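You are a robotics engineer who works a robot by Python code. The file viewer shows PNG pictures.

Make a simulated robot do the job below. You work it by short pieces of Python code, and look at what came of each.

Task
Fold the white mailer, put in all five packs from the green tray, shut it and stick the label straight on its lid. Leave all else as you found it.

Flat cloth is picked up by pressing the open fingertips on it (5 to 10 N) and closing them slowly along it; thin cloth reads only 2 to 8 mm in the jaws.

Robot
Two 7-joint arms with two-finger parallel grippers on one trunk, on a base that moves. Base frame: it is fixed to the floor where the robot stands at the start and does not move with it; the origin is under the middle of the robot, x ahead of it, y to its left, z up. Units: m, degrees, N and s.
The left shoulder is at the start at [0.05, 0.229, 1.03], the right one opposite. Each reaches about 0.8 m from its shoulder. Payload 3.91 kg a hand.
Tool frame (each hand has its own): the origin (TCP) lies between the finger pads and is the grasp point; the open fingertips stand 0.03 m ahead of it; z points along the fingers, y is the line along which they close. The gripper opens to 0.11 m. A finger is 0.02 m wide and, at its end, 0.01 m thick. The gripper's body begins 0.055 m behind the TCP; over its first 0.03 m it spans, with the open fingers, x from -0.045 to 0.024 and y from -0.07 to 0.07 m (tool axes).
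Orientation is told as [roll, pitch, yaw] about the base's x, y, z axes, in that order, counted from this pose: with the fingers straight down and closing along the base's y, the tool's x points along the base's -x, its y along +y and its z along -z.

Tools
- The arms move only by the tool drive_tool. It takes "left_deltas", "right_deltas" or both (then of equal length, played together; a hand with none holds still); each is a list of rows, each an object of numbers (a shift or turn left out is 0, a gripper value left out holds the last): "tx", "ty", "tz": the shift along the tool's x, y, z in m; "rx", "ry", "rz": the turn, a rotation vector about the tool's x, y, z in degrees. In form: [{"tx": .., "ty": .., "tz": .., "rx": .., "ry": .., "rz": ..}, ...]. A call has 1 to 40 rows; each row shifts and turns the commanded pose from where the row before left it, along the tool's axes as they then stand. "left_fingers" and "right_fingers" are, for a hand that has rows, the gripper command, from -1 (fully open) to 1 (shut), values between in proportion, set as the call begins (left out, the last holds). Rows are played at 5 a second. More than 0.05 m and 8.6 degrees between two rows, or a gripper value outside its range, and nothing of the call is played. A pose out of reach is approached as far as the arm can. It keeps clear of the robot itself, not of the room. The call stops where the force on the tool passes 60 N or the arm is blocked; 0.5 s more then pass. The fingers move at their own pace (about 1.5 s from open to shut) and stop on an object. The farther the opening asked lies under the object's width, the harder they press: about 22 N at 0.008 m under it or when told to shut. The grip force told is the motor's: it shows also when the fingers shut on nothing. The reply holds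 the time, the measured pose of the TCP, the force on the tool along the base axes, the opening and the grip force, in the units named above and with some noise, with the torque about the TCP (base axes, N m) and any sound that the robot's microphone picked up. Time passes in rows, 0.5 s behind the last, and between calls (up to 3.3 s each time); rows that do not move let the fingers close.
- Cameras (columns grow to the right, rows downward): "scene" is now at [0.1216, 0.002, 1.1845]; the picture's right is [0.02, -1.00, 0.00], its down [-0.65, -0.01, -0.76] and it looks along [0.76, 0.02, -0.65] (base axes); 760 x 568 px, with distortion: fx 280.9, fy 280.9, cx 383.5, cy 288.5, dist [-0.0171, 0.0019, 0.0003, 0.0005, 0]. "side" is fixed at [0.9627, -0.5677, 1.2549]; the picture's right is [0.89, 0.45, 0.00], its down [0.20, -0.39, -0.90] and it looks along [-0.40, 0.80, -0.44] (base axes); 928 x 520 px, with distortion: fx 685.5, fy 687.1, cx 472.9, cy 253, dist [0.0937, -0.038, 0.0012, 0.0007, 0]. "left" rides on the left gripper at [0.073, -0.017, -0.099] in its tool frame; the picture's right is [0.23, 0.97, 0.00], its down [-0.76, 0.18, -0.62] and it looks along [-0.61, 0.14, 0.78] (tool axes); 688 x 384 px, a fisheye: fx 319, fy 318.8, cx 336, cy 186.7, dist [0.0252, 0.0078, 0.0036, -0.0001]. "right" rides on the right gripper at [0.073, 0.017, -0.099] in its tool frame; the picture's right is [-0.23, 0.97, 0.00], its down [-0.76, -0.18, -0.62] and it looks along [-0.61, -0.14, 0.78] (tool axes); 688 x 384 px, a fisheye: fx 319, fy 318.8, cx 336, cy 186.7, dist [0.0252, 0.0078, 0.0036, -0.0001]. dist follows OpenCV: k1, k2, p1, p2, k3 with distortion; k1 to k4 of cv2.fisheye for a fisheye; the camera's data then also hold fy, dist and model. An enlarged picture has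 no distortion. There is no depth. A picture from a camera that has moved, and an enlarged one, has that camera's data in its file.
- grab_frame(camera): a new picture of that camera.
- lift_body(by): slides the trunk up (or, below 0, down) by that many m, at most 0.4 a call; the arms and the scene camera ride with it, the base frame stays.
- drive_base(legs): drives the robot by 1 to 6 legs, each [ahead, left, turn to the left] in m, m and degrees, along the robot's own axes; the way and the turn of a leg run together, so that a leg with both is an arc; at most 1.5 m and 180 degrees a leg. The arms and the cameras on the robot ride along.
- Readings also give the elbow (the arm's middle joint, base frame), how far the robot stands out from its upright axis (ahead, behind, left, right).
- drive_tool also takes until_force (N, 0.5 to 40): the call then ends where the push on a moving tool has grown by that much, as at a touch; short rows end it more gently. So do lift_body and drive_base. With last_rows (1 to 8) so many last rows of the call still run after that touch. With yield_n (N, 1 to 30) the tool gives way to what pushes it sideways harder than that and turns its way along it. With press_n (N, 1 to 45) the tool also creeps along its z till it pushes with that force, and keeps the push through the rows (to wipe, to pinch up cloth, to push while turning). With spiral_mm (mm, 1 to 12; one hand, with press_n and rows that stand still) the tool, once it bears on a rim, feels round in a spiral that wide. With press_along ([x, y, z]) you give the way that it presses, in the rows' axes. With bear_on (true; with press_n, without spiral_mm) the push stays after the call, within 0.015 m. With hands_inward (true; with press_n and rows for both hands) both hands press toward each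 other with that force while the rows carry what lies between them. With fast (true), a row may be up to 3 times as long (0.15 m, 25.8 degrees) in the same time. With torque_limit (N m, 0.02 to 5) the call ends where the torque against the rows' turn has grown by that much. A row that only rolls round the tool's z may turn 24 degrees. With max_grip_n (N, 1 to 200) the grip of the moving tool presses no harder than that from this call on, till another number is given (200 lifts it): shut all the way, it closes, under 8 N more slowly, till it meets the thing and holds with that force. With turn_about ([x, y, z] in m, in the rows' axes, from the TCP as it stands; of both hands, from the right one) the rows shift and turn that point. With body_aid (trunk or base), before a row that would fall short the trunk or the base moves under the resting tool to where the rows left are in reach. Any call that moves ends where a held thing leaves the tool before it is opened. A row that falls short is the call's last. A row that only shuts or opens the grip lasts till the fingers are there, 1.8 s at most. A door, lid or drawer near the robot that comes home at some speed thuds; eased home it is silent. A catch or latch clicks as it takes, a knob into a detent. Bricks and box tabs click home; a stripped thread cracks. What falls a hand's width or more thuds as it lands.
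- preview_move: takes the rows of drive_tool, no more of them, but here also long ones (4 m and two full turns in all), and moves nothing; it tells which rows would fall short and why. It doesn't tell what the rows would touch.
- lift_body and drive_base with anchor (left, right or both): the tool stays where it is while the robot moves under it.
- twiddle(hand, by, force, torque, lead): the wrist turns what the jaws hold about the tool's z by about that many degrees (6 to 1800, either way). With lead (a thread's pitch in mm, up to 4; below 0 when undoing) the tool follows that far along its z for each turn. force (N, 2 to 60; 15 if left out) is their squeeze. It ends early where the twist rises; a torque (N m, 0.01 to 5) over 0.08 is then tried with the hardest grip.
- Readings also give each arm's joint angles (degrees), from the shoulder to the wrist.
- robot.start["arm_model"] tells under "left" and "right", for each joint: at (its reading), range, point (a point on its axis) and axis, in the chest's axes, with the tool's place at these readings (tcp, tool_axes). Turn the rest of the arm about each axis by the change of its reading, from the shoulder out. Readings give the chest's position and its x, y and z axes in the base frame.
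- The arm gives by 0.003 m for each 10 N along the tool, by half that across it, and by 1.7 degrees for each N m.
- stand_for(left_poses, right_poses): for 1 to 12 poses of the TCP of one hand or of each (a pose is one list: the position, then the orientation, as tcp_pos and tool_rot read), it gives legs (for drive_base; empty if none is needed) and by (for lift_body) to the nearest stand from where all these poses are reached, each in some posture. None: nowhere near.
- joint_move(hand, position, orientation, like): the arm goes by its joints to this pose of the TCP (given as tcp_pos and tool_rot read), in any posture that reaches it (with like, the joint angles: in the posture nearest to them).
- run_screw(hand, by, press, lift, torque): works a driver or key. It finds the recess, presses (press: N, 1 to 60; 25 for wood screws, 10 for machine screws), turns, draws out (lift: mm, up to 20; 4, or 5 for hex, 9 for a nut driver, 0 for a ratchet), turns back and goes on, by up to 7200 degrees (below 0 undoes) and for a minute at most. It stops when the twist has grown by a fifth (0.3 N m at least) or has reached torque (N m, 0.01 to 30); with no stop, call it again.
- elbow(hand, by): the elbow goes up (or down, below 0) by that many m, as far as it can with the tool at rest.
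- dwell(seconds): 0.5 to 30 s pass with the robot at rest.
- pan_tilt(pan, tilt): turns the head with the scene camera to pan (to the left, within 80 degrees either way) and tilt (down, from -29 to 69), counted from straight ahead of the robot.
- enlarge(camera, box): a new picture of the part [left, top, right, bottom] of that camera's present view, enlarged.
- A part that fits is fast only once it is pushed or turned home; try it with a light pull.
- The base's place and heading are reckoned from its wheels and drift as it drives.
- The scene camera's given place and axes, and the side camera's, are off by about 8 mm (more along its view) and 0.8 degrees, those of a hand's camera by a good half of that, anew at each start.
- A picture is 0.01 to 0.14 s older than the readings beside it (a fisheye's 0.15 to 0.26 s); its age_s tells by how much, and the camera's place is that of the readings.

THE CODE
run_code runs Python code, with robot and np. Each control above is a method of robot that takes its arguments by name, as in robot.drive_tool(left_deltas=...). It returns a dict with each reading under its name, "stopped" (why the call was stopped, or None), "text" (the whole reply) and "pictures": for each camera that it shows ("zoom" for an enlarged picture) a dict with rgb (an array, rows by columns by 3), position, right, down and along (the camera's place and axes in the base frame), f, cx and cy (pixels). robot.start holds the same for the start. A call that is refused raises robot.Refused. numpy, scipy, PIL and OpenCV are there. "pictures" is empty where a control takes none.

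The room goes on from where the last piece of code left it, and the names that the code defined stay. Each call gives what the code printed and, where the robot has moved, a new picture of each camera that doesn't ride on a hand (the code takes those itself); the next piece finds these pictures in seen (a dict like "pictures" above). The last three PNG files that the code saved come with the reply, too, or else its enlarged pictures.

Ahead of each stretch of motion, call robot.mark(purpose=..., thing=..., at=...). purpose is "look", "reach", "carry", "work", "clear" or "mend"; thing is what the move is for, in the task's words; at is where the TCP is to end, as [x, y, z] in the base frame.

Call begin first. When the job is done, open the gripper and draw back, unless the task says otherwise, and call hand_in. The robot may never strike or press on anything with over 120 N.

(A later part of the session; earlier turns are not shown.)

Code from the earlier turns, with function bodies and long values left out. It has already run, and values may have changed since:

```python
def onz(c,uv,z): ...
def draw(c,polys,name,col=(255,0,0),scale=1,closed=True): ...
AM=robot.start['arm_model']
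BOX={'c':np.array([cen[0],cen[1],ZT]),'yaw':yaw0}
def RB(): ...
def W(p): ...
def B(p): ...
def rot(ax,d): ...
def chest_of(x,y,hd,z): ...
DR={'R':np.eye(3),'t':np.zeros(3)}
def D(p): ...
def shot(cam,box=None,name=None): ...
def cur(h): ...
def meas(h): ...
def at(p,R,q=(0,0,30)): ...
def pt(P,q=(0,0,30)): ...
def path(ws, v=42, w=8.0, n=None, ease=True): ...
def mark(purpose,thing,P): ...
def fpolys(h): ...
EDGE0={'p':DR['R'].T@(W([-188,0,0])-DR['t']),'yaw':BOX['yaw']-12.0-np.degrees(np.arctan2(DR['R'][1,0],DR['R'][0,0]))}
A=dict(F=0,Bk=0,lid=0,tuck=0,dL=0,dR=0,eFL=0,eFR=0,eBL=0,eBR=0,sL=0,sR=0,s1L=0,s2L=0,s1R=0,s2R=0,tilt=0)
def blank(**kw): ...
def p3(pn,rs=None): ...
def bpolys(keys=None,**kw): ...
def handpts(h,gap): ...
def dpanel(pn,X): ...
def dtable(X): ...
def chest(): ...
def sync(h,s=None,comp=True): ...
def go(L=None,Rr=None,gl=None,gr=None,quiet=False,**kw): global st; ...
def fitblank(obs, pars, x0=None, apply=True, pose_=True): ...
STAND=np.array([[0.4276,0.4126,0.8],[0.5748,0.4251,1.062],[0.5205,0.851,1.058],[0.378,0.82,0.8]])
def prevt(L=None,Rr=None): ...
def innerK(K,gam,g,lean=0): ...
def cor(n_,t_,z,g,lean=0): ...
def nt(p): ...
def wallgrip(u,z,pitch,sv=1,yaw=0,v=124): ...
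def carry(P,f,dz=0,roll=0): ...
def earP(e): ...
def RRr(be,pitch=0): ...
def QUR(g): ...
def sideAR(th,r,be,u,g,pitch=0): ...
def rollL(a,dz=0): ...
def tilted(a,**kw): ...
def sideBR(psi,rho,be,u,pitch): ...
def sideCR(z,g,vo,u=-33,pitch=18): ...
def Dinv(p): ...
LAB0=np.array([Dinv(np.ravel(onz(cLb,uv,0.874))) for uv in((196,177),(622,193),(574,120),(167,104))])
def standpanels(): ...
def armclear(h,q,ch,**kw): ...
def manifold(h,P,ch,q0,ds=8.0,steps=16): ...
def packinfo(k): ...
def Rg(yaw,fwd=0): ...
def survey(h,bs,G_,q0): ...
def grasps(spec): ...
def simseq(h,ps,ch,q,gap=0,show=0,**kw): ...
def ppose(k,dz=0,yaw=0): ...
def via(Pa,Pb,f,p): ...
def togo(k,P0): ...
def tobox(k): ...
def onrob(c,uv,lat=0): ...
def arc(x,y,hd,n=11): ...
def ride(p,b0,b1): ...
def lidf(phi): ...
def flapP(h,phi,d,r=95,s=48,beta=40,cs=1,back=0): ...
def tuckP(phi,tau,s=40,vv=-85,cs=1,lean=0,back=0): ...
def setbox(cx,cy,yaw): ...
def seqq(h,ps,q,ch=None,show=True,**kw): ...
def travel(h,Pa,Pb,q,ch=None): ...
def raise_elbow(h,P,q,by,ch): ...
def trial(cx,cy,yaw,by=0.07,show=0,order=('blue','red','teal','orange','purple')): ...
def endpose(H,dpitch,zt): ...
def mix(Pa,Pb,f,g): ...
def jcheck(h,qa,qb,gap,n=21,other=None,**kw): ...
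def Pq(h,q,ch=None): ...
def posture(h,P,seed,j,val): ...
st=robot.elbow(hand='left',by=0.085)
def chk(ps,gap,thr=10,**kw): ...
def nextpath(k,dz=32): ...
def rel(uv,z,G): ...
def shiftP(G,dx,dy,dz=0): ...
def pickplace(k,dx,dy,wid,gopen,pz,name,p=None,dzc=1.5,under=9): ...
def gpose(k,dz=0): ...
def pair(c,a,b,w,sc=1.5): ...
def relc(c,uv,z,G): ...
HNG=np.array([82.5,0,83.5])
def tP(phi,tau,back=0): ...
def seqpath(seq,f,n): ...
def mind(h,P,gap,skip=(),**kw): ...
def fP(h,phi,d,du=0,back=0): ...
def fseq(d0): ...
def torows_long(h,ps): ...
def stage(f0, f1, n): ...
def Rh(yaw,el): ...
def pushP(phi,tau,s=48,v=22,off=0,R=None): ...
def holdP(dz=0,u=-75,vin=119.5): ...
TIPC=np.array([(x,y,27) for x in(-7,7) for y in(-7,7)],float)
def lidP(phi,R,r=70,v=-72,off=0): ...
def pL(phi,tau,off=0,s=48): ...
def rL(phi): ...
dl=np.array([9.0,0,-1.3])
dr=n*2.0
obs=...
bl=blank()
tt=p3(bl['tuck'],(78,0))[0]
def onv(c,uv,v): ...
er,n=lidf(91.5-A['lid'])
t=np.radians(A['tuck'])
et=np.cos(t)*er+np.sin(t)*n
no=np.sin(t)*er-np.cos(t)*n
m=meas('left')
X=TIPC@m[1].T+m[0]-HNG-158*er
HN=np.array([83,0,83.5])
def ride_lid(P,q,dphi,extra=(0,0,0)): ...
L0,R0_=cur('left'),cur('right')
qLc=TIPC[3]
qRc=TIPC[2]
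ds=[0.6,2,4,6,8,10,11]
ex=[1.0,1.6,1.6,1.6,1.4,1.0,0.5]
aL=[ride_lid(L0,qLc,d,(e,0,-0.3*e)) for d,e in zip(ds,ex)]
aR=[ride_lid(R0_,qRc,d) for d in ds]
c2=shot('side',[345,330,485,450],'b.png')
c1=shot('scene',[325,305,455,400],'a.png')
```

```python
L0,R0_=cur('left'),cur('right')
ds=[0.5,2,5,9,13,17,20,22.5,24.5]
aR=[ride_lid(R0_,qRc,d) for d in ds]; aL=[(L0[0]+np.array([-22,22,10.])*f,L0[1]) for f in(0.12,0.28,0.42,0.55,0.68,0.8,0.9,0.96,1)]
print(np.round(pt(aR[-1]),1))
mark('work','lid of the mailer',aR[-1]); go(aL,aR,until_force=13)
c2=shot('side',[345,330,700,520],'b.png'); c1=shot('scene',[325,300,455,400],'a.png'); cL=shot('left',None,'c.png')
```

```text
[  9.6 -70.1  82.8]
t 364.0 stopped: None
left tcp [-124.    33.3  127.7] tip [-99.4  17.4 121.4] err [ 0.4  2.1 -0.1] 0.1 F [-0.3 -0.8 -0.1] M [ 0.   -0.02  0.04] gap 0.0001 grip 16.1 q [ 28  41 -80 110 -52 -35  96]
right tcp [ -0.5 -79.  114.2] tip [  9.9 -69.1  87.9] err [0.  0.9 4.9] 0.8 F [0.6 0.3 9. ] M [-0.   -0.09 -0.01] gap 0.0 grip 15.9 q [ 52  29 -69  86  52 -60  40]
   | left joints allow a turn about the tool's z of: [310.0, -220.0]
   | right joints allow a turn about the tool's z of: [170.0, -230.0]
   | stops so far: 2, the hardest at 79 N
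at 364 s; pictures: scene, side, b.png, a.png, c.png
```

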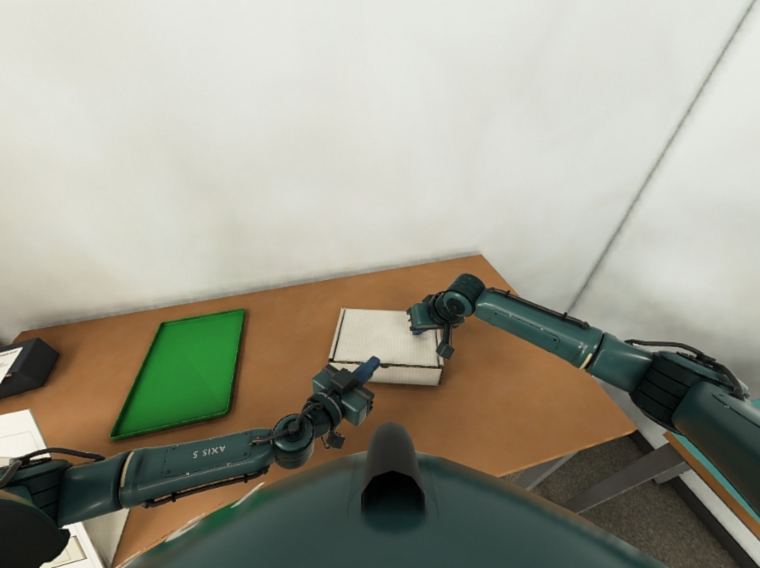

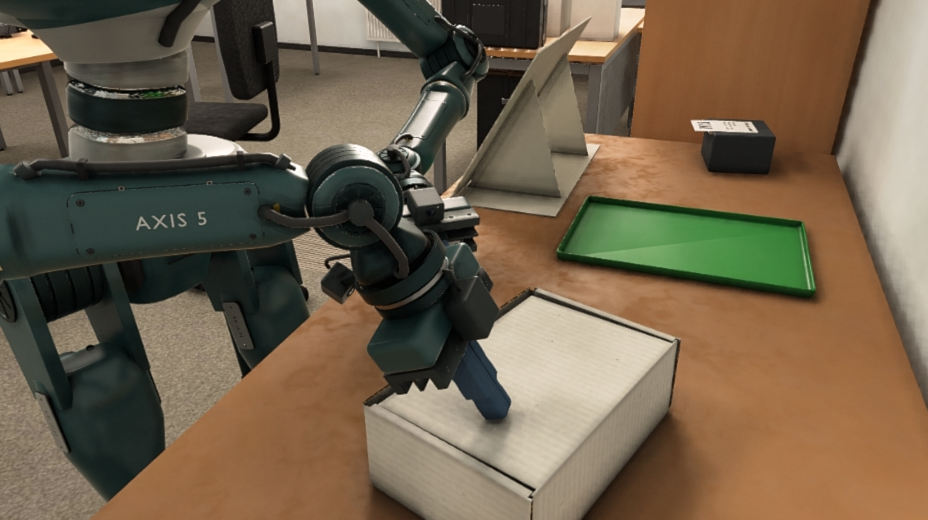

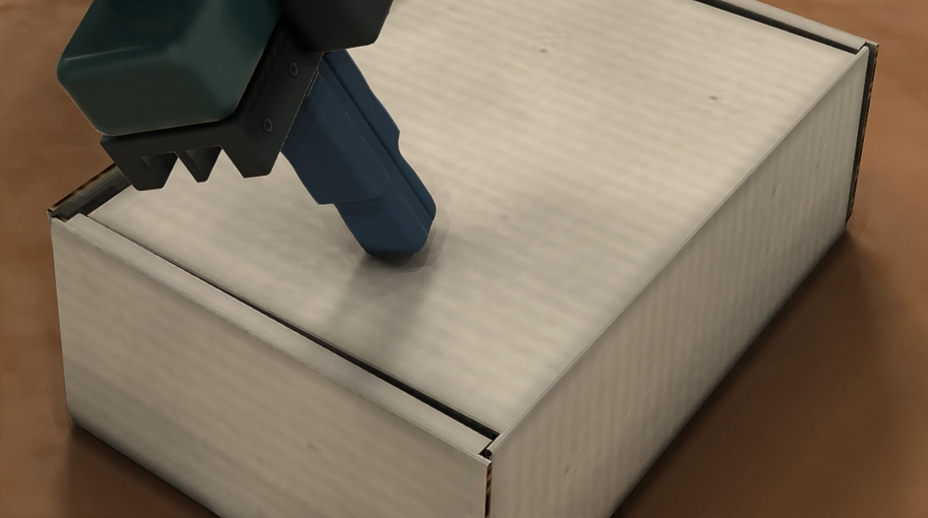

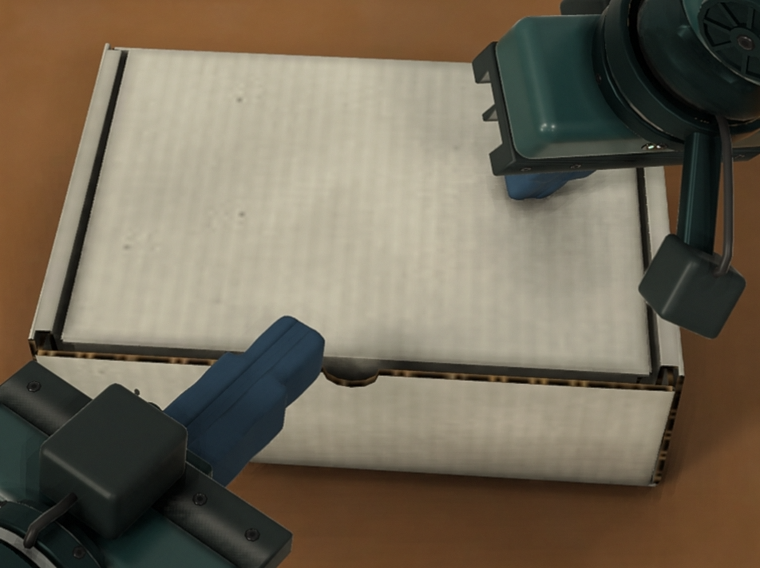

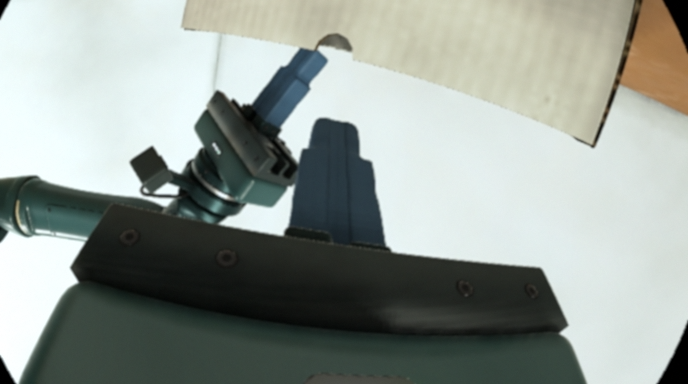

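```python
obs=[(c1,'F',(82.5,-124.5),(676,388)),(c1,'F',(82.5,124.5),(36,352)),(c1,'F',(82.5,0),(351,371)),(c1,'sL',(82.5,82),(107,46))]
A.update(lid=92.5,tuck=84); fitblank(obs,[],pose_=True); print(BOX)
cz=shot('side',[680,105,790,180]); draw(cz,[D(LAB0)],'a.png')
cs=shot('side'); 
for nm,uv in(('chair hub',(205,200)),('chair foot',(135,225)),('chair foot2',(285,197)),('mat corner',(440,200))): print(nm,np.round(np.ravel(onz(cs,np.array(uv,float),0.05)),2))
print('panel',np.round(np.ravel(onz(cs,np.array((637,137.)),0.8)),3),np.round(np.ravel(onz(cs,np.array((835,155.)),0.8)),3),'wall',np.round(np.ravel(onz(cs,np.array((925,440.)),0.8)),3))
print(np.round(D(LAB0),4)); pE=D(EDGE0['p']); yE=EDGE0['yaw']+np.degrees(np.arctan2(DR['R'][1,0],DR['R'][0,0])); nE=rot('z',yE)[:,0]; tE=rot('z',yE)[:,1]
x0,y0,h0=st['robot x, y, heading']; print('to edge',(pE-[x0,y0,0])@nE,yE)
```

```text
[ 1.4 -1.7 -1.8] {} res mm [-1.5 -0.1  0.9  0.2  0.1 -0.4  0.6  1. ]
{'c': array([ 0.784 , -0.0902,  0.7998]), 'yaw': np.float64(-11.258861266459533)}
chair hub [-1.5   1.53  0.05]
chair foot [-1.54  1.19  0.05]
chair foot2 [-1.2   1.73  0.05]
mat corner [-0.53  2.03  0.05]
panel [0.615 0.935 0.8  ] [1.004 0.978 0.8  ] wall [1.112 0.089 0.8  ]
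[[0.7613 0.776  0.874 ]
 [0.8687 0.8128 0.874 ]
 [0.847  0.8837 0.874 ]
 [0.7389 0.8484 0.874 ]]
to edge 0.21132203271886124 7.555182754470465
at 364 s; pictures: a.png
```

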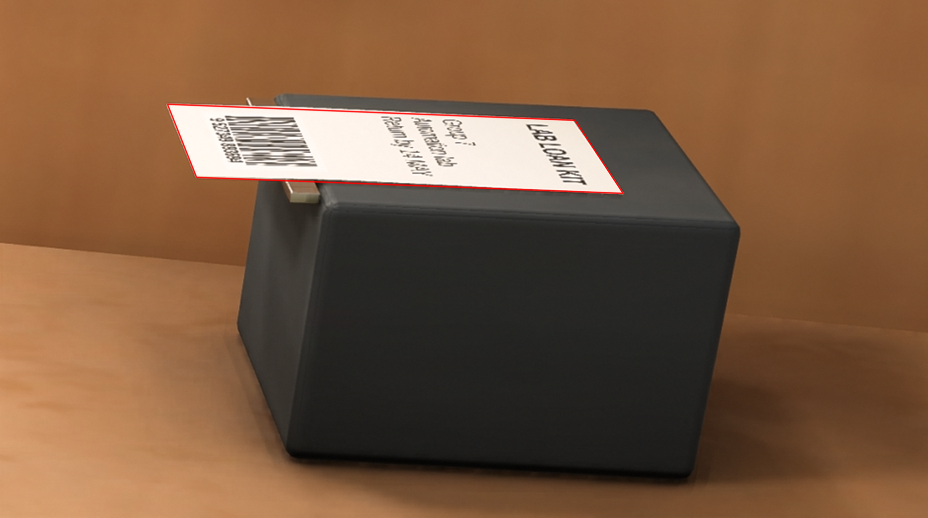

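```python
def labframe():
    Q=D(LAB0); a=(Q[1]-Q[0]+Q[2]-Q[3]); a/=np.linalg.norm(a); b=np.cross([0,0,1],a); return (Q[0]+Q[3])/2,a,b
def Rlab(off,th,cs,a=None):
    # hand turned by off degrees from the label's long axis, the whole tipped by th about the label's short axis; world axes
    if a is None: a=labframe()[1]
    b=np.cross([0,0,1],a); z=np.cos(np.radians(off))*a+np.sin(np.radians(off))*b; y=np.array([0,0,cs*1.]); R=np.array([np.cross(y,z),y,z]).T
    return rot(b,th)@R
def WP(tip,R): return at(B(tip),RB().T@R)
def standd(h,q,ch,P,gap=20):
    H=np.concatenate(list(handpts(h,gap).values()))@P[1].T+P[0]; return min(armclear(h,q,ch)[0],round(min(dpanel(pn,BOX['c']*1000+H@RB().T).min() for pn in standpanels())))
F0,a_,b_=labframe(); tipW=F0+0.013*a_-0.006*b_; rgR=np.array(AM['right']['range']); res=[]
for hd in(45,60,75,90):
  for sy in(0.24,0.29,0.34):
    for cz_ in(1.08,1.15):
      sh=rot('z',hd)@[0.05,-0.229,0]; by=sy-sh[1]; bx=pE[0]-(0.28+(by-pE[1])*nE[1])/nE[0]; ch=chest_of(bx,by,hd,cz_)
      for off in(40,55):
        P=WP(tipW,Rlab(off,5,1)); best=None
        for seed in([40,40,-60,70,-30,-50,0],):
            for q in manifold('right',P,ch,seed,ds=12,steps=9):
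                mg=np.minimum(q-rgR[:,0],rgR[:,1]-q)[:6].min()
                if mg<12: continue
                d=standd('right',q,ch,P); tb=armclear('right',q,ch)[2]
                if tb>25 and (best is None or d>best[0]): best=(d,tb,np.round(q).astype(int).tolist())
        if best: res.append((best[0],hd,round(bx,3),round(by,3),cz_,off,best[1],best[2]))
for x in sorted(res,reverse=True)[:30]: print(x)
```

```text
(39, 90, np.float64(0.138), np.float64(0.24), 1.08, 55, 41, [44, 81, -74, 79, -63, -30, -110])
(37, 75, np.float64(0.13), np.float64(0.301), 1.08, 55, 41, [73, 68, -104, 78, -64, -30, -109])
(34, 90, np.float64(0.145), np.float64(0.19), 1.08, 55, 41, [62, 73, -91, 69, -61, -28, -109])
(32, 75, np.float64(0.137), np.float64(0.251), 1.08, 55, 41, [74, 59, -103, 69, -62, -28, -109])
(30, 75, np.float64(0.124), np.float64(0.351), 1.08, 55, 41, [42, 75, -67, 86, -71, -25, -113])
(27, 90, np.float64(0.138), np.float64(0.24), 1.15, 55, 41, [24, 70, -52, 68, -79, -30, -103])
(27, 90, np.float64(0.132), np.float64(0.29), 1.08, 55, 41, [-25, 80, -1, 87, -69, -27, -112])
(27, 75, np.float64(0.13), np.float64(0.301), 1.15, 55, 41, [53, 61, -86, 67, -78, -31, -101])
(24, 60, np.float64(0.122), np.float64(0.361), 1.08, 55, 41, [85, 51, -121, 74, -67, -32, -99])
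(23, 90, np.float64(0.145), np.float64(0.19), 1.15, 55, 41, [51, 64, -86, 57, -72, -33, -98])
(20, 90, np.float64(0.132), np.float64(0.29), 1.15, 55, 41, [-9, 67, -14, 76, -89, -25, -103])
(20, 75, np.float64(0.137), np.float64(0.251), 1.15, 55, 41, [65, 51, -102, 57, -73, -33, -96])
(20, 75, np.float64(0.124), np.float64(0.351), 1.15, 55, 41, [33, 67, -62, 76, -86, -28, -102])
(20, 60, np.float64(0.116), np.float64(0.411), 1.08, 55, 41, [73, 62, -102, 82, -76, -27, -102])
(17, 60, np.float64(0.129), np.float64(0.311), 1.08, 55, 41, [78, 43, -109, 64, -69, -26, -101])
(12, 60, np.float64(0.122), np.float64(0.361), 1.15, 55, 41, [66, 47, -102, 63, -83, -31, -93])
(10, 60, np.float64(0.116), np.float64(0.411), 1.15, 55, 41, [55, 56, -87, 71, -92, -28, -94])
(2, 60, np.float64(0.129), np.float64(0.311), 1.15, 55, 41, [66, 37, -100, 51, -86, -28, -89])
(0, 90, np.float64(0.145), np.float64(0.19), 1.15, 40, 45, [47, 61, -75, 64, -41, -41, -133])
(0, 90, np.float64(0.145), np.float64(0.19), 1.08, 40, 45, [39, 66, -54, 75, -31, -37, -154])
(0, 90, np.float64(0.138), np.float64(0.24), 1.15, 40, 45, [19, 64, -40, 75, -47, -38, -142])
(0, 90, np.float64(0.138), np.float64(0.24), 1.08, 40, 45, [12, 69, -26, 85, -32, -37, -159])
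(0, 90, np.float64(0.132), np.float64(0.29), 1.15, 40, 45, [0, 69, -26, 83, -49, -40, -139])
(0, 90, np.float64(0.132), np.float64(0.29), 1.08, 40, 45, [-13, 71, -3, 93, -35, -37, -156])
(0, 75, np.float64(0.137), np.float64(0.251), 1.15, 40, 45, [62, 49, -95, 63, -41, -41, -131])
(0, 75, np.float64(0.137), np.float64(0.251), 1.08, 40, 45, [60, 55, -80, 74, -31, -38, -151])
(0, 75, np.float64(0.13), np.float64(0.301), 1.15, 40, 45, [44, 57, -70, 74, -47, -38, -140])
(0, 75, np.float64(0.13), np.float64(0.301), 1.08, 40, 45, [44, 62, -61, 84, -33, -37, -157])
(0, 75, np.float64(0.124), np.float64(0.351), 1.15, 40, 45, [34, 64, -63, 83, -49, -40, -138])
(0, 75, np.float64(0.124), np.float64(0.351), 1.08, 40, 45, [30, 69, -50, 93, -35, -37, -154])
at 364 s; pictures: none, as the robot has not moved
```

```python
cz=shot('side',[440,10,640,225],'a.png')
```

```text
at 364 s; pictures: a.png
```

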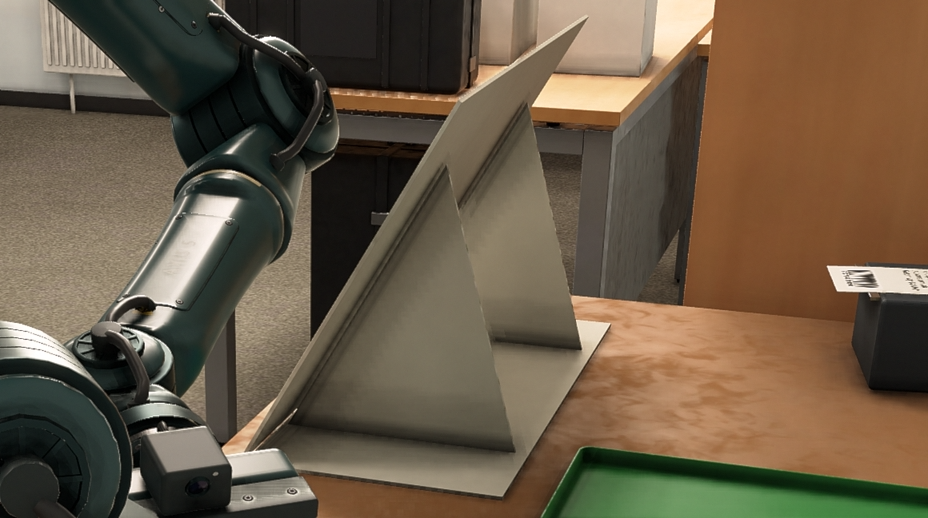

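```python
S=D(STAND); nS=np.cross(S[1]-S[0],S[3]-S[0]); nS/=np.linalg.norm(nS)
def onpl(c,uv):
    o=c['position']; d=np.ravel(onz(c,np.array(uv,float),0.7))-o; return o+d*((S[0]-o)@nS)/(d@nS)
ft=[np.ravel(onz(cz,np.array(uv,float),0.802)) for uv in((515,451),(581,349))]; tp=[onpl(cz,uv) for uv in((446,165),(527,103))]
print(np.round(ft,3),np.round(tp,3),'plate',np.round([np.ravel(onz(cz,np.array(uv,float),0.802)) for uv in((502,497),(611,323))],3))
back=np.cross(S[3]-S[0],[0,0,1]); back/=np.linalg.norm(back); back*=np.sign(back[0])
STRUT=[]
for f in ft:
    lat=(f-S[0])@np.cross([0,0,1],back); base=S[0]+np.cross([0,0,1],back)*lat; top=base+(S[1]-S[0])*0.80; STRUT.append(Dinv(np.array([base,f,top]))); print(np.round(top,3))
def standpanels():
    S=D(STAND); out=[]
    a,b,c=S[0],S[1],S[3]; e1=b-a; L1=np.linalg.norm(e1); e1=e1/L1; e2=c-a; e2=e2-e1*(e2@e1); L2=np.linalg.norm(e2); e2=e2/L2
    out.append((a*1000,e1,e2,np.array([(0,0),(L1*1000,0),(L1*1000,L2*1000),(0,L2*1000)])))
    for T in STRUT:
        a,b,c=D(T); e1=(b-a)/np.linalg.norm(b-a); e2=c-a-e1*((c-a)@e1); e2/=np.linalg.norm(e2)
        out.append((a*1000,e1,e2,np.array([(0,0),((b-a)@e1*1000,0),((c-a)@e1*1000,(c-a)@e2*1000)])))
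    return out
draw(cz,[D(STAND)]+[D(T) for T in STRUT],'a.png')
res=[]
for hd in(60,75,90):
  for sy in(0.24,0.28,0.32):
    for cz_ in(1.08,1.15):
      sh=rot('z',hd)@[0.05,-0.229,0]; by=sy-sh[1]; bx=pE[0]-(0.27+(by-pE[1])*nE[1])/nE[0]; ch=chest_of(bx,by,hd,cz_)
      for off in(35,45,55):
        P=WP(tipW,Rlab(off,10,-1)); best=None
        for q in manifold('right',P,ch,[40,60,-60,70,-50,-35,60],ds=12,steps=9):
            mg=np.minimum(q-rgR[:,0],rgR[:,1]-q).min()
            if mg<12: continue
            d=standd('right',q,ch,P); tb=armclear('right',q,ch)[2]
            if tb>25 and (best is None or d>best[0]): best=(d,tb,np.round(q).astype(int).tolist())
        if best: res.append((off,best[0],hd,round(float(bx),3),round(float(by),3),cz_,best[1],best[2]))
for off in(35,45,55):
    for x in sorted([r for r in res if r[0]==off],reverse=True)[:9]: print(x)
```

```text
[[0.594 0.513 0.802]
 [0.561 0.759 0.802]] [[0.516 0.55  0.993]
 [0.48  0.814 0.991]] plate [[0.616 0.429 0.802]
 [0.561 0.841 0.802]]
[0.532 0.5   1.01 ]
[0.5   0.746 1.01 ]
(35, 45, 90, 0.155, 0.19, 1.08, 61, [55, 68, -75, 78, -17, -46, 25])
(35, 44, 75, 0.147, 0.251, 1.08, 61, [69, 55, -90, 77, -17, -45, 25])
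(35, 41, 90, 0.15, 0.23, 1.08, 61, [24, 69, -37, 87, -19, -45, 15])
(35, 41, 75, 0.142, 0.291, 1.08, 61, [53, 61, -70, 86, -19, -45, 17])
(35, 36, 60, 0.139, 0.311, 1.08, 61, [73, 41, -96, 74, -18, -42, 26])
(35, 36, 60, 0.134, 0.351, 1.08, 61, [66, 48, -86, 83, -20, -42, 20])
(35, 35, 90, 0.155, 0.19, 1.15, 61, [38, 59, -56, 68, -30, -41, 28])
(35, 34, 75, 0.147, 0.251, 1.15, 61, [50, 47, -70, 67, -31, -40, 26])
(35, 32, 90, 0.15, 0.23, 1.15, 61, [21, 61, -37, 77, -32, -42, 24])
(45, 63, 90, 0.155, 0.19, 1.08, 57, [47, 71, -67, 77, -28, -32, 33])
(45, 61, 75, 0.147, 0.251, 1.08, 57, [63, 58, -83, 76, -28, -31, 32])
(45, 56, 90, 0.15, 0.23, 1.08, 57, [11, 68, -21, 85, -26, -29, 17])
(45, 55, 75, 0.142, 0.291, 1.08, 57, [41, 62, -54, 84, -26, -28, 18])
(45, 54, 60, 0.139, 0.311, 1.08, 57, [70, 44, -90, 72, -30, -28, 33])
(45, 52, 90, 0.155, 0.19, 1.15, 57, [30, 60, -46, 67, -45, -28, 38])
(45, 52, 60, 0.134, 0.351, 1.08, 57, [62, 51, -80, 81, -30, -27, 27])
(45, 51, 75, 0.147, 0.251, 1.15, 57, [44, 49, -60, 66, -46, -26, 35])
(45, 50, 90, 0.15, 0.23, 1.15, 57, [10, 58, -20, 75, -45, -24, 27])
(55, 78, 90, 0.155, 0.19, 1.08, 52, [26, 67, -36, 73, -48, -14, 41])
(55, 77, 75, 0.147, 0.251, 1.08, 52, [48, 58, -60, 72, -48, -13, 40])
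(55, 69, 60, 0.139, 0.311, 1.08, 52, [59, 45, -71, 68, -58, -10, 48])
(55, 67, 90, 0.15, 0.23, 1.08, 52, [3, 63, -6, 80, -32, -10, 16])
(55, 66, 75, 0.142, 0.291, 1.08, 52, [26, 56, -29, 80, -15, -8, -6])
(55, 63, 90, 0.155, 0.19, 1.15, 52, [19, 53, -19, 62, -93, -8, 69])
(55, 62, 75, 0.147, 0.251, 1.15, 52, [36, 47, -43, 61, -94, -9, 72])
(55, 61, 60, 0.134, 0.351, 1.08, 52, [46, 49, -54, 76, -32, -6, 14])
(55, 56, 90, 0.15, 0.23, 1.15, 52, [6, 55, -10, 70, -87, -9, 64])
at 364 s; pictures: a.png
```

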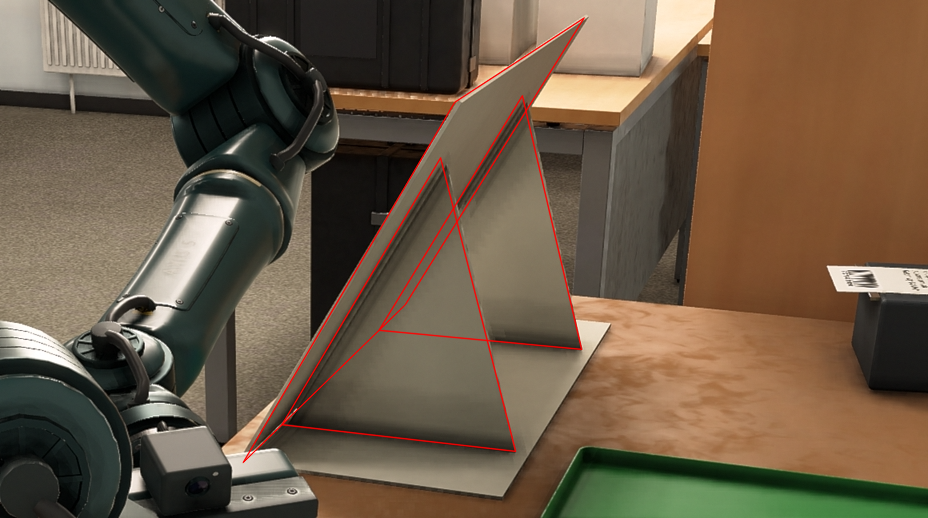

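```python
P=cur('right'); aR=[(P[0]+np.array([0,-0.3*d,d]),P[1]) for d in(6,20,40,50)]
mark('clear','lid of the mailer',aR[-1]); go(None,aR)
c2=shot('side',[345,260,700,520],'b.png'); c1=shot('scene',[320,295,455,400],'a.png'); cL=shot('left',None,'c.png')
```

```text
t 365.3 stopped: None
left tcp [-125.7   32.5  126.9] tip [-100.6   17.3  120.6] err [ 0.9  3.5 -0.9] 0.1 F [ 0.3 -0.   0.8] M [0.01 0.01 0.01] gap 0.0001 grip 15.9 q [ 28  41 -80 110 -52 -35  96]
right tcp [  2.3 -93.5 158.6] tip [ 12.2 -83.5 132.1] err [ 1.9 -0.3 -0.7] 0.2 F [ 0.2 -0.2  0.1] M [ 0.03 -0.04  0.03] gap 0.0 grip 16.0 q [ 55  32 -66  91  56 -66  41]
   | right joints allow a turn about the tool's z of: [170.0, -230.0]
   | stops so far: 2, the hardest at 79 N
at 365 s; pictures: scene, side, b.png, a.png, c.png
```

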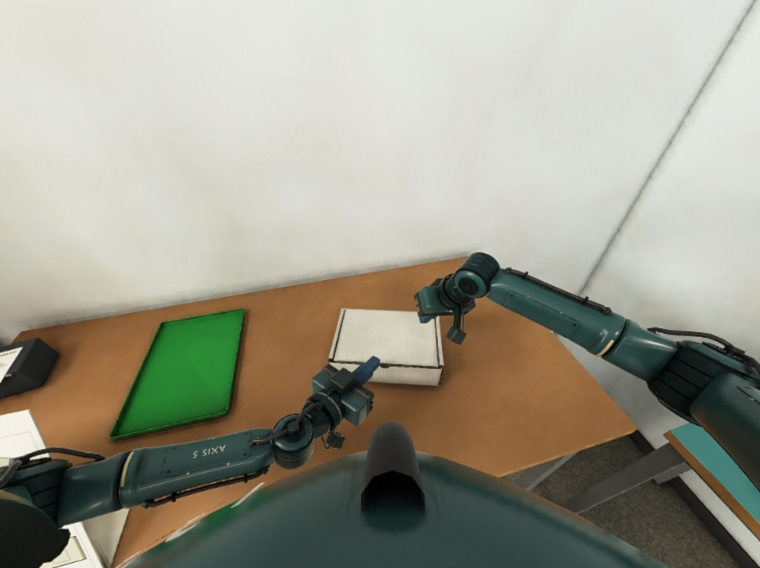

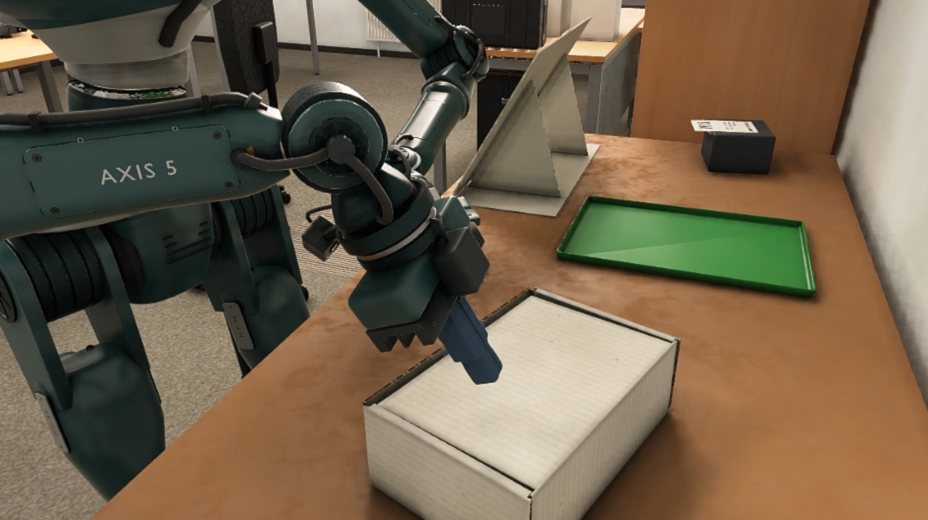

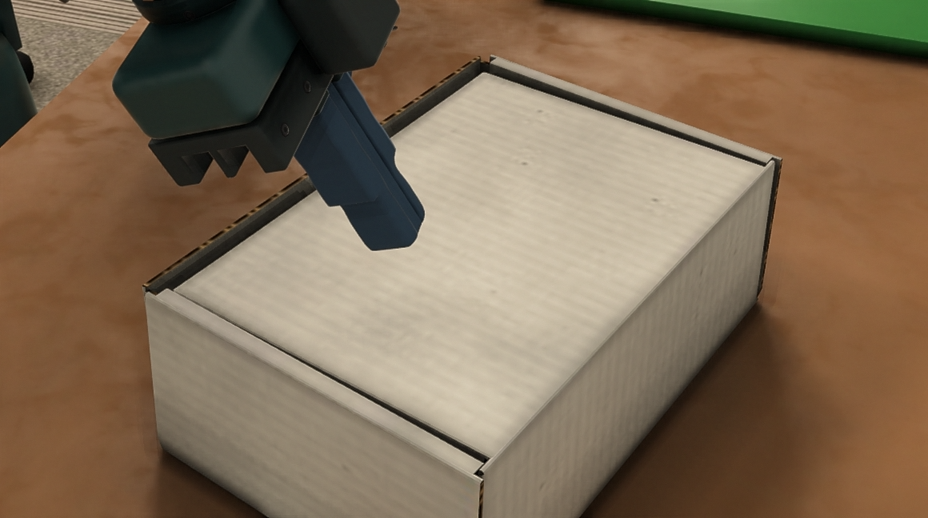

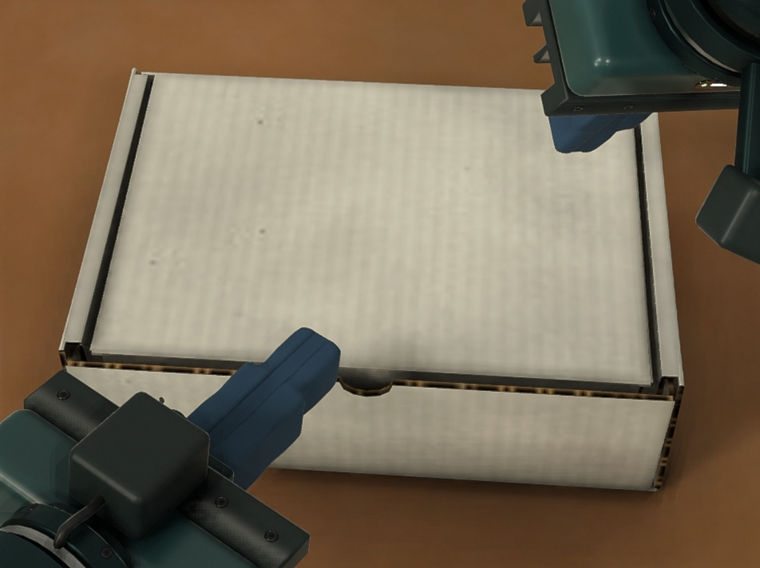

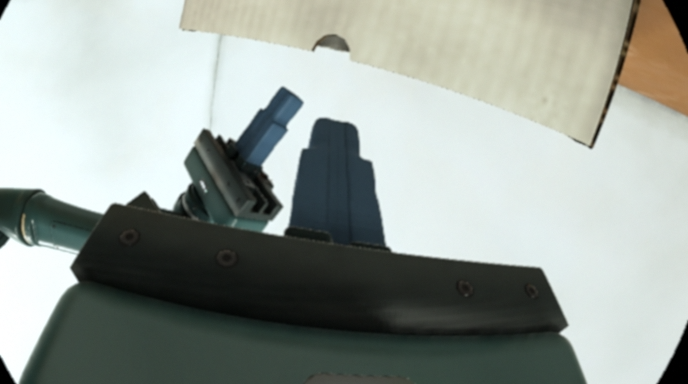

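```python
b0=list(st['robot x, y, heading']); ch0=chest(); BT=(0.14,0.30,65); CZ=1.12; dzT=ch0[0][2]-CZ
def tocur(Pw,bt,dz):
    # pose (world tip, world R) at stand bt with the trunk lower by dz -> the same arm shape at the present stand
    tip,R=Pw; return WP(ride(tip,bt,b0)+[0,0,dz],rot('z',b0[2]-bt[2])@R)
Rg_=Rlab(45,10,-1); pre=(tipW-0.085*Rg_[:,2]+0.035*nE+[0,0,0.012],Rg_)
PRt=tocur(pre,BT,dzT); print(np.round(pt(PRt)),np.round(pre[0],3))
R0_=cur('right'); aR=path([R0_,via(R0_,PRt,0.3,[30,-190,205]),PRt],v=42,w=8); qR=np.array(st['right_joint angles']); oR=seqq('right',aR,qR,show=False); print(len(aR),[np.round(q).astype(int).tolist() for q in oR[::3]+oR[-1:]])
def relP(ah,lat,z,yaw,el): return WP(np.r_[b0[:2],0]+rot('z',b0[2])@[ah,lat,z],rot('z',b0[2])@Rh(yaw,el))
L0=cur('left'); qL=np.array(st['left_joint angles'])
def legs_path(pts,n=10):
    out=[]; global x0,y0,h0
    for A_,B_ in zip(pts,pts[1:]):
        th=B_[2]-A_[2]; a=np.radians(A_[2]+th/2); k=1 if abs(th)<1e-3 else np.radians(th/2)/np.sin(np.radians(th/2)); dx,dy=B_[0]-A_[0],B_[1]-A_[1]
        al,ll=k*(dx*np.cos(a)+dy*np.sin(a)),k*(-dx*np.sin(a)+dy*np.cos(a)); p=np.array(A_[:2],float); h=A_[2]; N=n*20
        for i in range(N):
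            hm=np.radians(h+th/N/2); p=p+np.array([al*np.cos(hm)-ll*np.sin(hm),al*np.sin(hm)+ll*np.cos(hm)])/N; h+=th/N
            if (i+1)%20==0: out.append((p[0],p[1],h))
    return out
def sweep(h,q,pts,z,gap=20):
    o=[]
    for x,y,hd in legs_path(pts):
        ch=chest_of(x,y,hd,z); o.append(standd(h,q,ch,Pq(h,q,ch),gap))
    return o
way=[tuple(b0),(0.145,0.06,18),BT]
print('edge',[round((pE-[x,y,0])@nE,3) for x,y,_ in legs_path(way)][::2])
print('right',sweep('right',oR[-1],way,ch0[0][2]))
print('lower',[standd('right',oR[-1],chest_of(*BT,z),Pq('right',oR[-1],chest_of(*BT,z))) for z in np.linspace(ch0[0][2],CZ,5)])
for spec in((0.47,0.08,1.20,-25,0),(0.45,0.10,1.12,-25,10),(0.42,0.02,1.10,-40,15),(0.40,0.0,1.02,-45,15),(0.36,-0.02,1.0,-55,12)):
    PLt=relP(*spec); aL=path([L0,PLt]); oL=seqq('left',aL,qL,show=False); print(spec,np.round(oL[-1]).astype(int),'on the way',min(armclear('left',q,ch0)[0] for q in oL),'sweep',sweep('left',oL[-1],way,ch0[0][2],0)[:14])
```

```text
[ 141. -367.  243.] [0.762 0.739 0.896]
14 [[57, 34, -67, 94, 54, -68, 40], [61, 46, -69, 106, 44, -71, 31], [61, 55, -73, 110, 28, -63, 22], [58, 61, -76, 106, 6, -49, 17], [51, 61, -72, 91, -27, -32, 25], [50, 60, -71, 88, -34, -30, 28]]
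edge [np.float64(0.218), np.float64(0.233), np.float64(0.249), np.float64(0.267), np.float64(0.287), np.float64(0.286), np.float64(0.268), np.float64(0.259), np.float64(0.258), np.float64(0.264)]
right [702, 691, 681, 671, 661, 652, 624, 594, 564, 533, 472, 411, 350, 290, 232, 176, 122, 75, 55, 36]
lower [36, 39, 43, 49, 39]
(0.47, 0.08, 1.2, -25, 0) [ 53  53 -68 142 -14 -58  77] on the way 36 sweep [62, 81, 103, 126, 151, 171, 176, 163, 155, 154, 146, 132, 135, 141]
(0.45, 0.1, 1.12, -25, 10) [ 46  59 -73 142 -15 -56  79] on the way 40 sweep [82, 104, 125, 143, 161, 150, 134, 124, 122, 128, 87, 76, 88, 104]
(0.42, 0.02, 1.1, -40, 15) [ 55  51 -82 140  -6 -50  72] on the way 31 sweep [55, 73, 94, 117, 141, 161, 180, 174, 163, 155, 129, 106, 77, 82]
(0.4, 0.0, 1.02, -45, 15) [ 44  48 -87 132 -24 -40  77] on the way 30 sweep [48, 69, 92, 111, 129, 146, 162, 170, 161, 151, 114, 93, 69, 49]
(0.36, -0.02, 1.0, -55, 12) [ 40  49 -89 129 -37 -28  83] on the way 36 sweep [55, 77, 97, 115, 132, 148, 162, 176, 172, 166, 133, 104, 97, 72]
at 365 s; pictures: none, as the robot has not moved
```

```python
def plan(BT,CZ,off=45,th=10,show=False):
    dzT=ch0[0][2]-CZ; Rg_=Rlab(off,th,-1); pre=(tipW-0.085*Rg_[:,2]+0.035*nE+[0,0,0.012],Rg_); PRt=tocur(pre,BT,dzT)
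    aR=path([R0_,via(R0_,PRt,0.3,[30,-190,205]),PRt],v=42,w=8); q=seqq('right',aR,qR,show=False)[-1]
    way=[tuple(b0),(0.145,0.05,18),BT]; sw=sweep('right',q,way,ch0[0][2])[-3:]; lo=[standd('right',q,chest_of(*BT,z),Pq('right',q,chest_of(*BT,z))) for z in np.linspace(ch0[0][2],CZ,4)[1:]]
    ch=chest_of(*BT,CZ); G=WP(tipW,Rg_); q2=seqq('right',path([WP(*pre),G]),q,ch,show=False)[-1]
    Gu=WP(tipW-0.025*a_+[0,0,0.04],Rg_); q3=seqq('right',[Gu],q2,ch,show=False)[-1]
    print(BT,CZ,'edge %.3f'%((pE-[BT[0],BT[1],0])@nE),'sweep',sw,'lower',lo,'grasp',np.round(q2).astype(int),standd('right',q2,ch,G),'table',armclear('right',q2,ch)[2],'pulled',standd('right',q3,ch,Gu)); return aR,q,way
for BT in((0.14,0.30,65),(0.145,0.27,65),(0.145,0.27,70),(0.15,0.24,70),(0.15,0.24,76),(0.155,0.21,80)):
    for CZ in(1.12,1.09): plan(BT,CZ)
BT=(0.15,0.245,72); way=[tuple(b0),(0.145,0.05,18),BT]
for spec in(None,(0.40,0.0,1.02,-45,15),(0.38,0.02,1.0,-45,15),(0.36,-0.02,1.0,-55,12),(0.38,0.0,0.97,-45,12)):
    q=qL if spec is None else seqq('left',path([L0,relP(*spec)]),qL,show=False)[-1]; ch=chest_of(*BT,1.11); P=Pq('left',q,ch)
    print(spec,'sweep',sweep('left',q,way,ch0[0][2],0)[8:],'low',standd('left',q,ch,P,0),'table',round(dtable(np.concatenate(list(handpts('left',0).values()))@P[1].T+P[0]).min()))
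```

```text
(0.14, 0.3, 65) 1.12 edge 0.271 sweep [76, 55, 36] lower [40, 52, 39] grasp [ 53  46 -70  71 -38 -25  29] 50 table 57 pulled 50
(0.14, 0.3, 65) 1.09 edge 0.271 sweep [82, 61, 44] lower [38, 53, 39] grasp [ 56  49 -71  75 -29 -26  22] 51 table 57 pulled 50
(0.145, 0.27, 65) 1.12 edge 0.269 sweep [76, 56, 36] lower [40, 53, 39] grasp [ 55  40 -70  63 -39 -23  28] 46 table 57 pulled 48
(0.145, 0.27, 65) 1.09 edge 0.269 sweep [82, 62, 43] lower [38, 55, 39] grasp [ 58  43 -71  68 -29 -24  20] 48 table 57 pulled 48
(0.145, 0.27, 70) 1.12 edge 0.269 sweep [82, 58, 36] lower [43, 52, 38] grasp [ 54  49 -73  70 -38 -27  33] 54 table 57 pulled 53
(0.145, 0.27, 70) 1.09 edge 0.269 sweep [88, 64, 43] lower [38, 55, 38] grasp [ 57  52 -73  74 -29 -28  25] 55 table 57 pulled 54
(0.15, 0.24, 70) 1.12 edge 0.268 sweep [83, 60, 36] lower [43, 52, 38] grasp [ 56  43 -73  62 -38 -25  32] 50 table 57 pulled 51
(0.15, 0.24, 70) 1.09 edge 0.268 sweep [89, 65, 43] lower [38, 55, 38] grasp [ 59  46 -73  67 -29 -26  23] 52 table 57 pulled 51
(0.15, 0.24, 76) 1.12 edge 0.268 sweep [91, 62, 35] lower [43, 52, 38] grasp [ 55  54 -76  70 -37 -30  37] 57 table 57 pulled 54
(0.15, 0.24, 76) 1.09 edge 0.268 sweep [97, 68, 43] lower [37, 55, 38] grasp [ 58  57 -75  74 -29 -30  29] 59 table 57 pulled 57
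(0.155, 0.21, 80) 1.12 edge 0.267 sweep [97, 65, 35] lower [42, 52, 38] grasp [ 56  55 -77  67 -36 -31  39] 58 table 57 pulled 53
(0.155, 0.21, 80) 1.09 edge 0.267 sweep [103, 71, 42] lower [37, 55, 38] grasp [ 58  58 -77  71 -29 -31  31] 60 table 57 pulled 57
None sweep [126, 111, 69, 30, 19, 0, 5, 27, 54, 85, 119, 156] low 121 table 89
(0.4, 0.0, 1.02, -45, 15) sweep [169, 160, 124, 103, 83, 61, 75, 96, 119, 145, 175, 208] low 133 table 110
(0.38, 0.02, 1.0, -45, 15) sweep [161, 153, 124, 112, 85, 74, 90, 110, 134, 160, 189, 222] low 152 table 127
(0.36, -0.02, 1.0, -55, 12) sweep [180, 174, 143, 116, 108, 87, 80, 97, 118, 143, 169, 199] low 127 table 102
(0.38, 0.0, 0.97, -45, 12) sweep [166, 159, 122, 98, 87, 56, 64, 83, 105, 131, 159, 191] low 128 table 102
at 365 s; pictures: none, as the robot has not moved
```

```python
BT=(0.15,0.245,72); CZ=1.12; dzT=ch0[0][2]-CZ; Rg_=Rlab(45,10,-1); pre=(tipW-0.085*Rg_[:,2]+0.058*nE+[0,0,0.025],Rg_); PRt=tocur(pre,BT,dzT)
aR=path([R0_,via(R0_,PRt,0.3,[30,-190,205]),PRt],v=42,w=8); q=seqq('right',aR,qR,show=False)[-1]; way=[tuple(b0),(0.145,0.05,18),BT]
print(np.round(pre[0],3),np.round(q),sweep('right',q,way,ch0[0][2])[-4:],[standd('right',q,chest_of(*BT,z),Pq('right',q,chest_of(*BT,z))) for z in np.linspace(ch0[0][2],CZ,5)])
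PLt=relP(0.385,0.02,1.0,-45,15); aL=path([L0,PLt],n=8)
print(min(mind('right',P,20) for P in aR)); r=prevt(aL,aR); assert 'every row' in r['text']
robot.mark(purpose='reach',thing='label',at=[round(float(x),4) for x in tipW-0.03*Rg_[:,2]]); go(aL,aR,None,22)
qL=np.array(st['left_joint angles']); qR=np.array(st['right_joint angles']); print('sweeps',sweep('left',qL,way,ch0[0][2],0),sweep('right',qR,way,ch0[0][2])[-4:])
```

```text
[0.785 0.743 0.909] [ 53.  62. -72.  82. -31. -29.  29.] [157, 109, 84, 60] [60, 59, 60, 67, 64]
(np.float64(52.0), 'f-/stR')
preview: every row is in reach
t 368.6 stopped: None
left tcp [-183.2   30.9  208.1] tip [-161.3   11.9  200.3] err [1.2 1.4 0.1] 0.1 F [-0.2  0.1 -0.3] M [-0.04  0.03 -0.01] gap 0.0001 grip 15.9 q [ 38  52 -86 131 -33 -36  81]
right tcp [ 125.8 -434.7  262.2] tip [ 155.6 -436.9  258.6] err [1.3 1.3 2.6] 0.1 F [-0.4 -0.1  0.4] M [ 0.02  0.01 -0.01] gap 0.022 grip 0.0 q [ 53  62 -72  82 -32 -28  30]
   | left joints allow a turn about the tool's z of: [300.0, -210.0]
   | right joints allow a turn about the tool's z of: [360.0, -240.0]
   | stops so far: 2, the hardest at 79 N
sweeps [68, 89, 107, 125, 141, 157, 171, 163, 156, 148, 117, 105, 79, 68, 85, 106, 130, 156, 186, 219] [159, 111, 86, 61]
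at 369 s; pictures: scene, side
```

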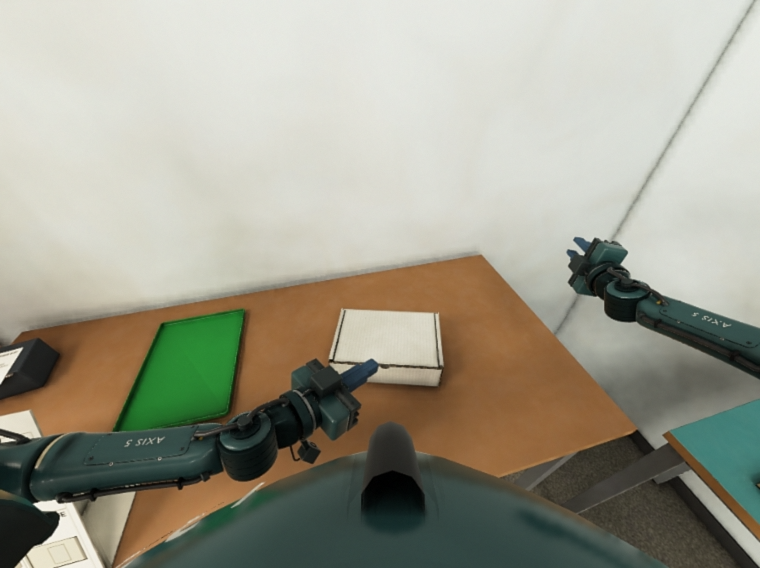

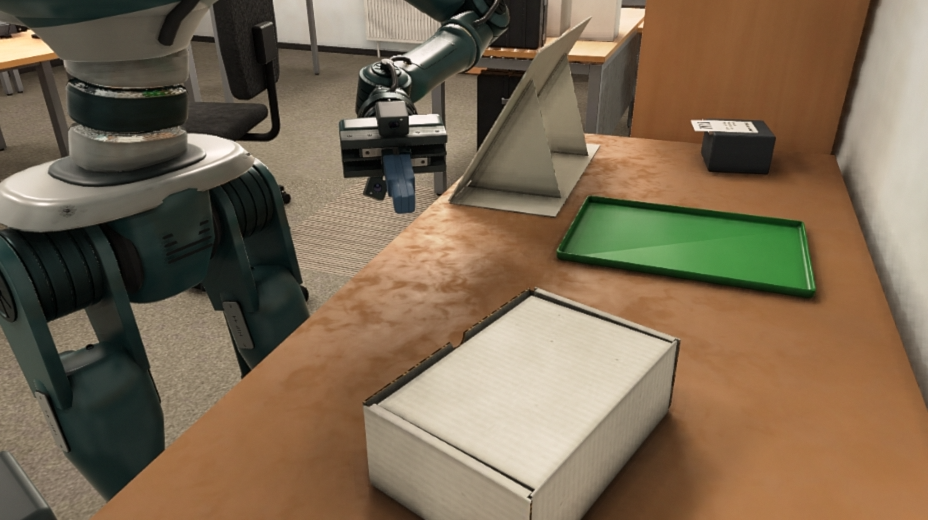

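```python
def dyaw(): return np.degrees(np.arctan2(DR['R'][1,0],DR['R'][0,0]))
BOX0=dict(c=Dinv(BOX['c']),yaw=BOX['yaw']-dyaw()); b_home=list(b0)
def leg(A_,B_):
    th=B_[2]-A_[2]; a=np.radians(A_[2]+th/2); k=1 if abs(th)<1e-3 else np.radians(th/2)/np.sin(np.radians(th/2)); dx,dy=B_[0]-A_[0],B_[1]-A_[1]
    return [float(k*(dx*np.cos(a)+dy*np.sin(a))),float(k*(-dx*np.sin(a)+dy*np.cos(a))),float(th)]
way=[tuple(st['robot x, y, heading']),(0.145,0.05,18),BT]; lg=[leg(a,b) for a,b in zip(way,way[1:])]; print(lg)
st=robot.drive_base(legs=lg); sync('left'); sync('right'); print(st['text'])
```

```text
[[-0.09084013646552569, 0.07916512996217552, 25.2], [0.14679435827535722, 0.13945464036158936, 54.0]]
t: 372.5
left_tcp_pos: [0.2082, 0.6063, 1.0074]
left_tool_rot: [-0.2, -75.0, 29.1]
left_contact_force: [0.4, -0.1, -0.8]
left_moment: [0.01, -0.02, -0.03]
left_finger_gap: 0.0001
left_grip_force: 15.5
left_joint angles: [37.7, 52.5, -85.9, 131.2, -32.9, -36.2, 81.2]
left_elbow: [-0.2484, 0.5403, 1.1083]
right_tcp_pos: [0.7524, 0.7349, 1.0617]
right_tool_rot: [-82.9, -7.0, 154.8]
right_contact_force: [0.4, 0.2, -0.3]
right_moment: [0.01, -0.07, -0.05]
right_finger_gap: 0.022
right_grip_force: 0.0
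right_joint angles: [53.3, 62.2, -72.2, 82.3, -31.7, -28.9, 30.0]
right_elbow: [0.6714, 0.2788, 1.1793]
trunk travel left (down, up): [-0.489, 0.014]
robot x, y, heading: [0.1503, 0.2395, 73.7]
stands out: [0.679, 0.295, 0.524, 0.556]
chest position: [0.1455, 0.2419, 1.2694]
chest axes: [[0.2809, 0.9597, -0.0009], [-0.9597, 0.2809, -0.0008], [-0.0005, 0.0011, 1.0]]
head pan, tilt: [0.1, 42.1]
stops so far: 2, the hardest at 79 N
at 372 s; pictures: scene, side
```

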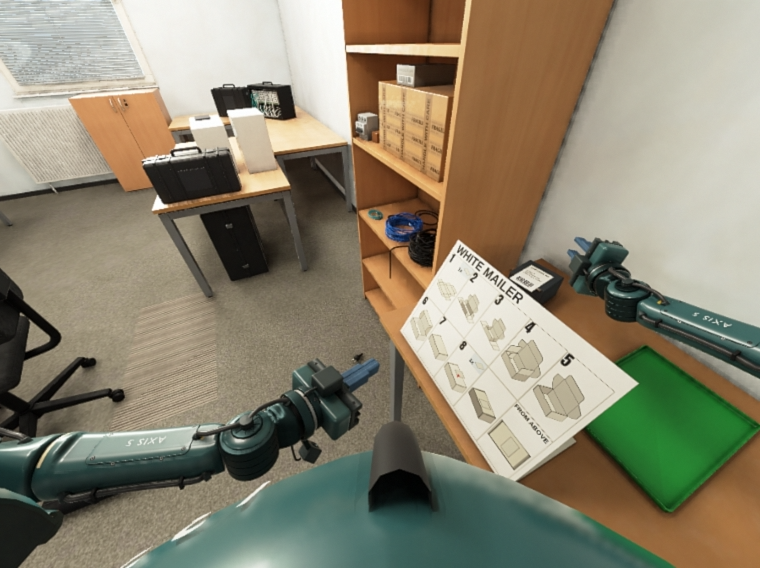

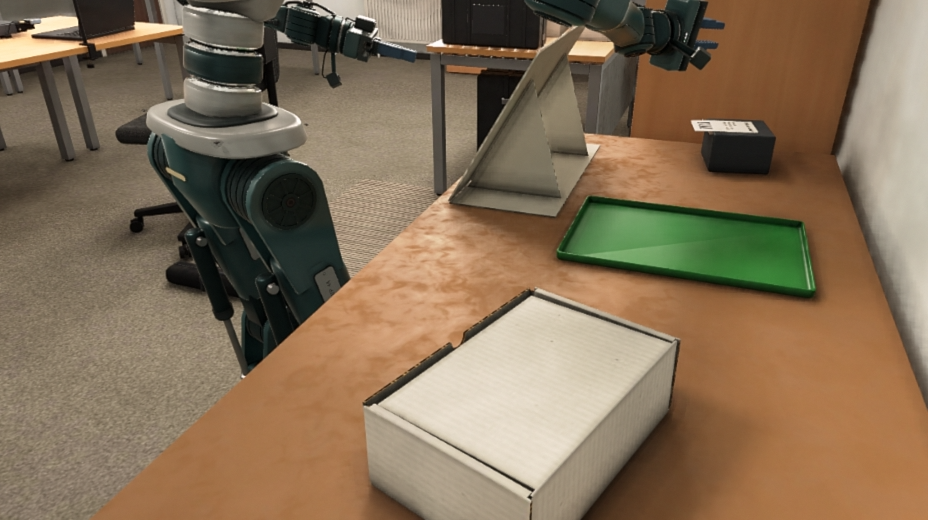

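```python
c1=shot('scene',[390,230,650,490]); draw(c1,[D(STAND),D(LAB0)],'a.png')
c2=shot('scene',[495,250,575,310]); draw(c2,[D(LAB0)],'b.png')
c3=shot('side',[620,0,800,180]); draw(c3,fpolys('right')+[D(LAB0)],'c.png')
```

```text
at 372 s; pictures: a.png, b.png, c.png
```

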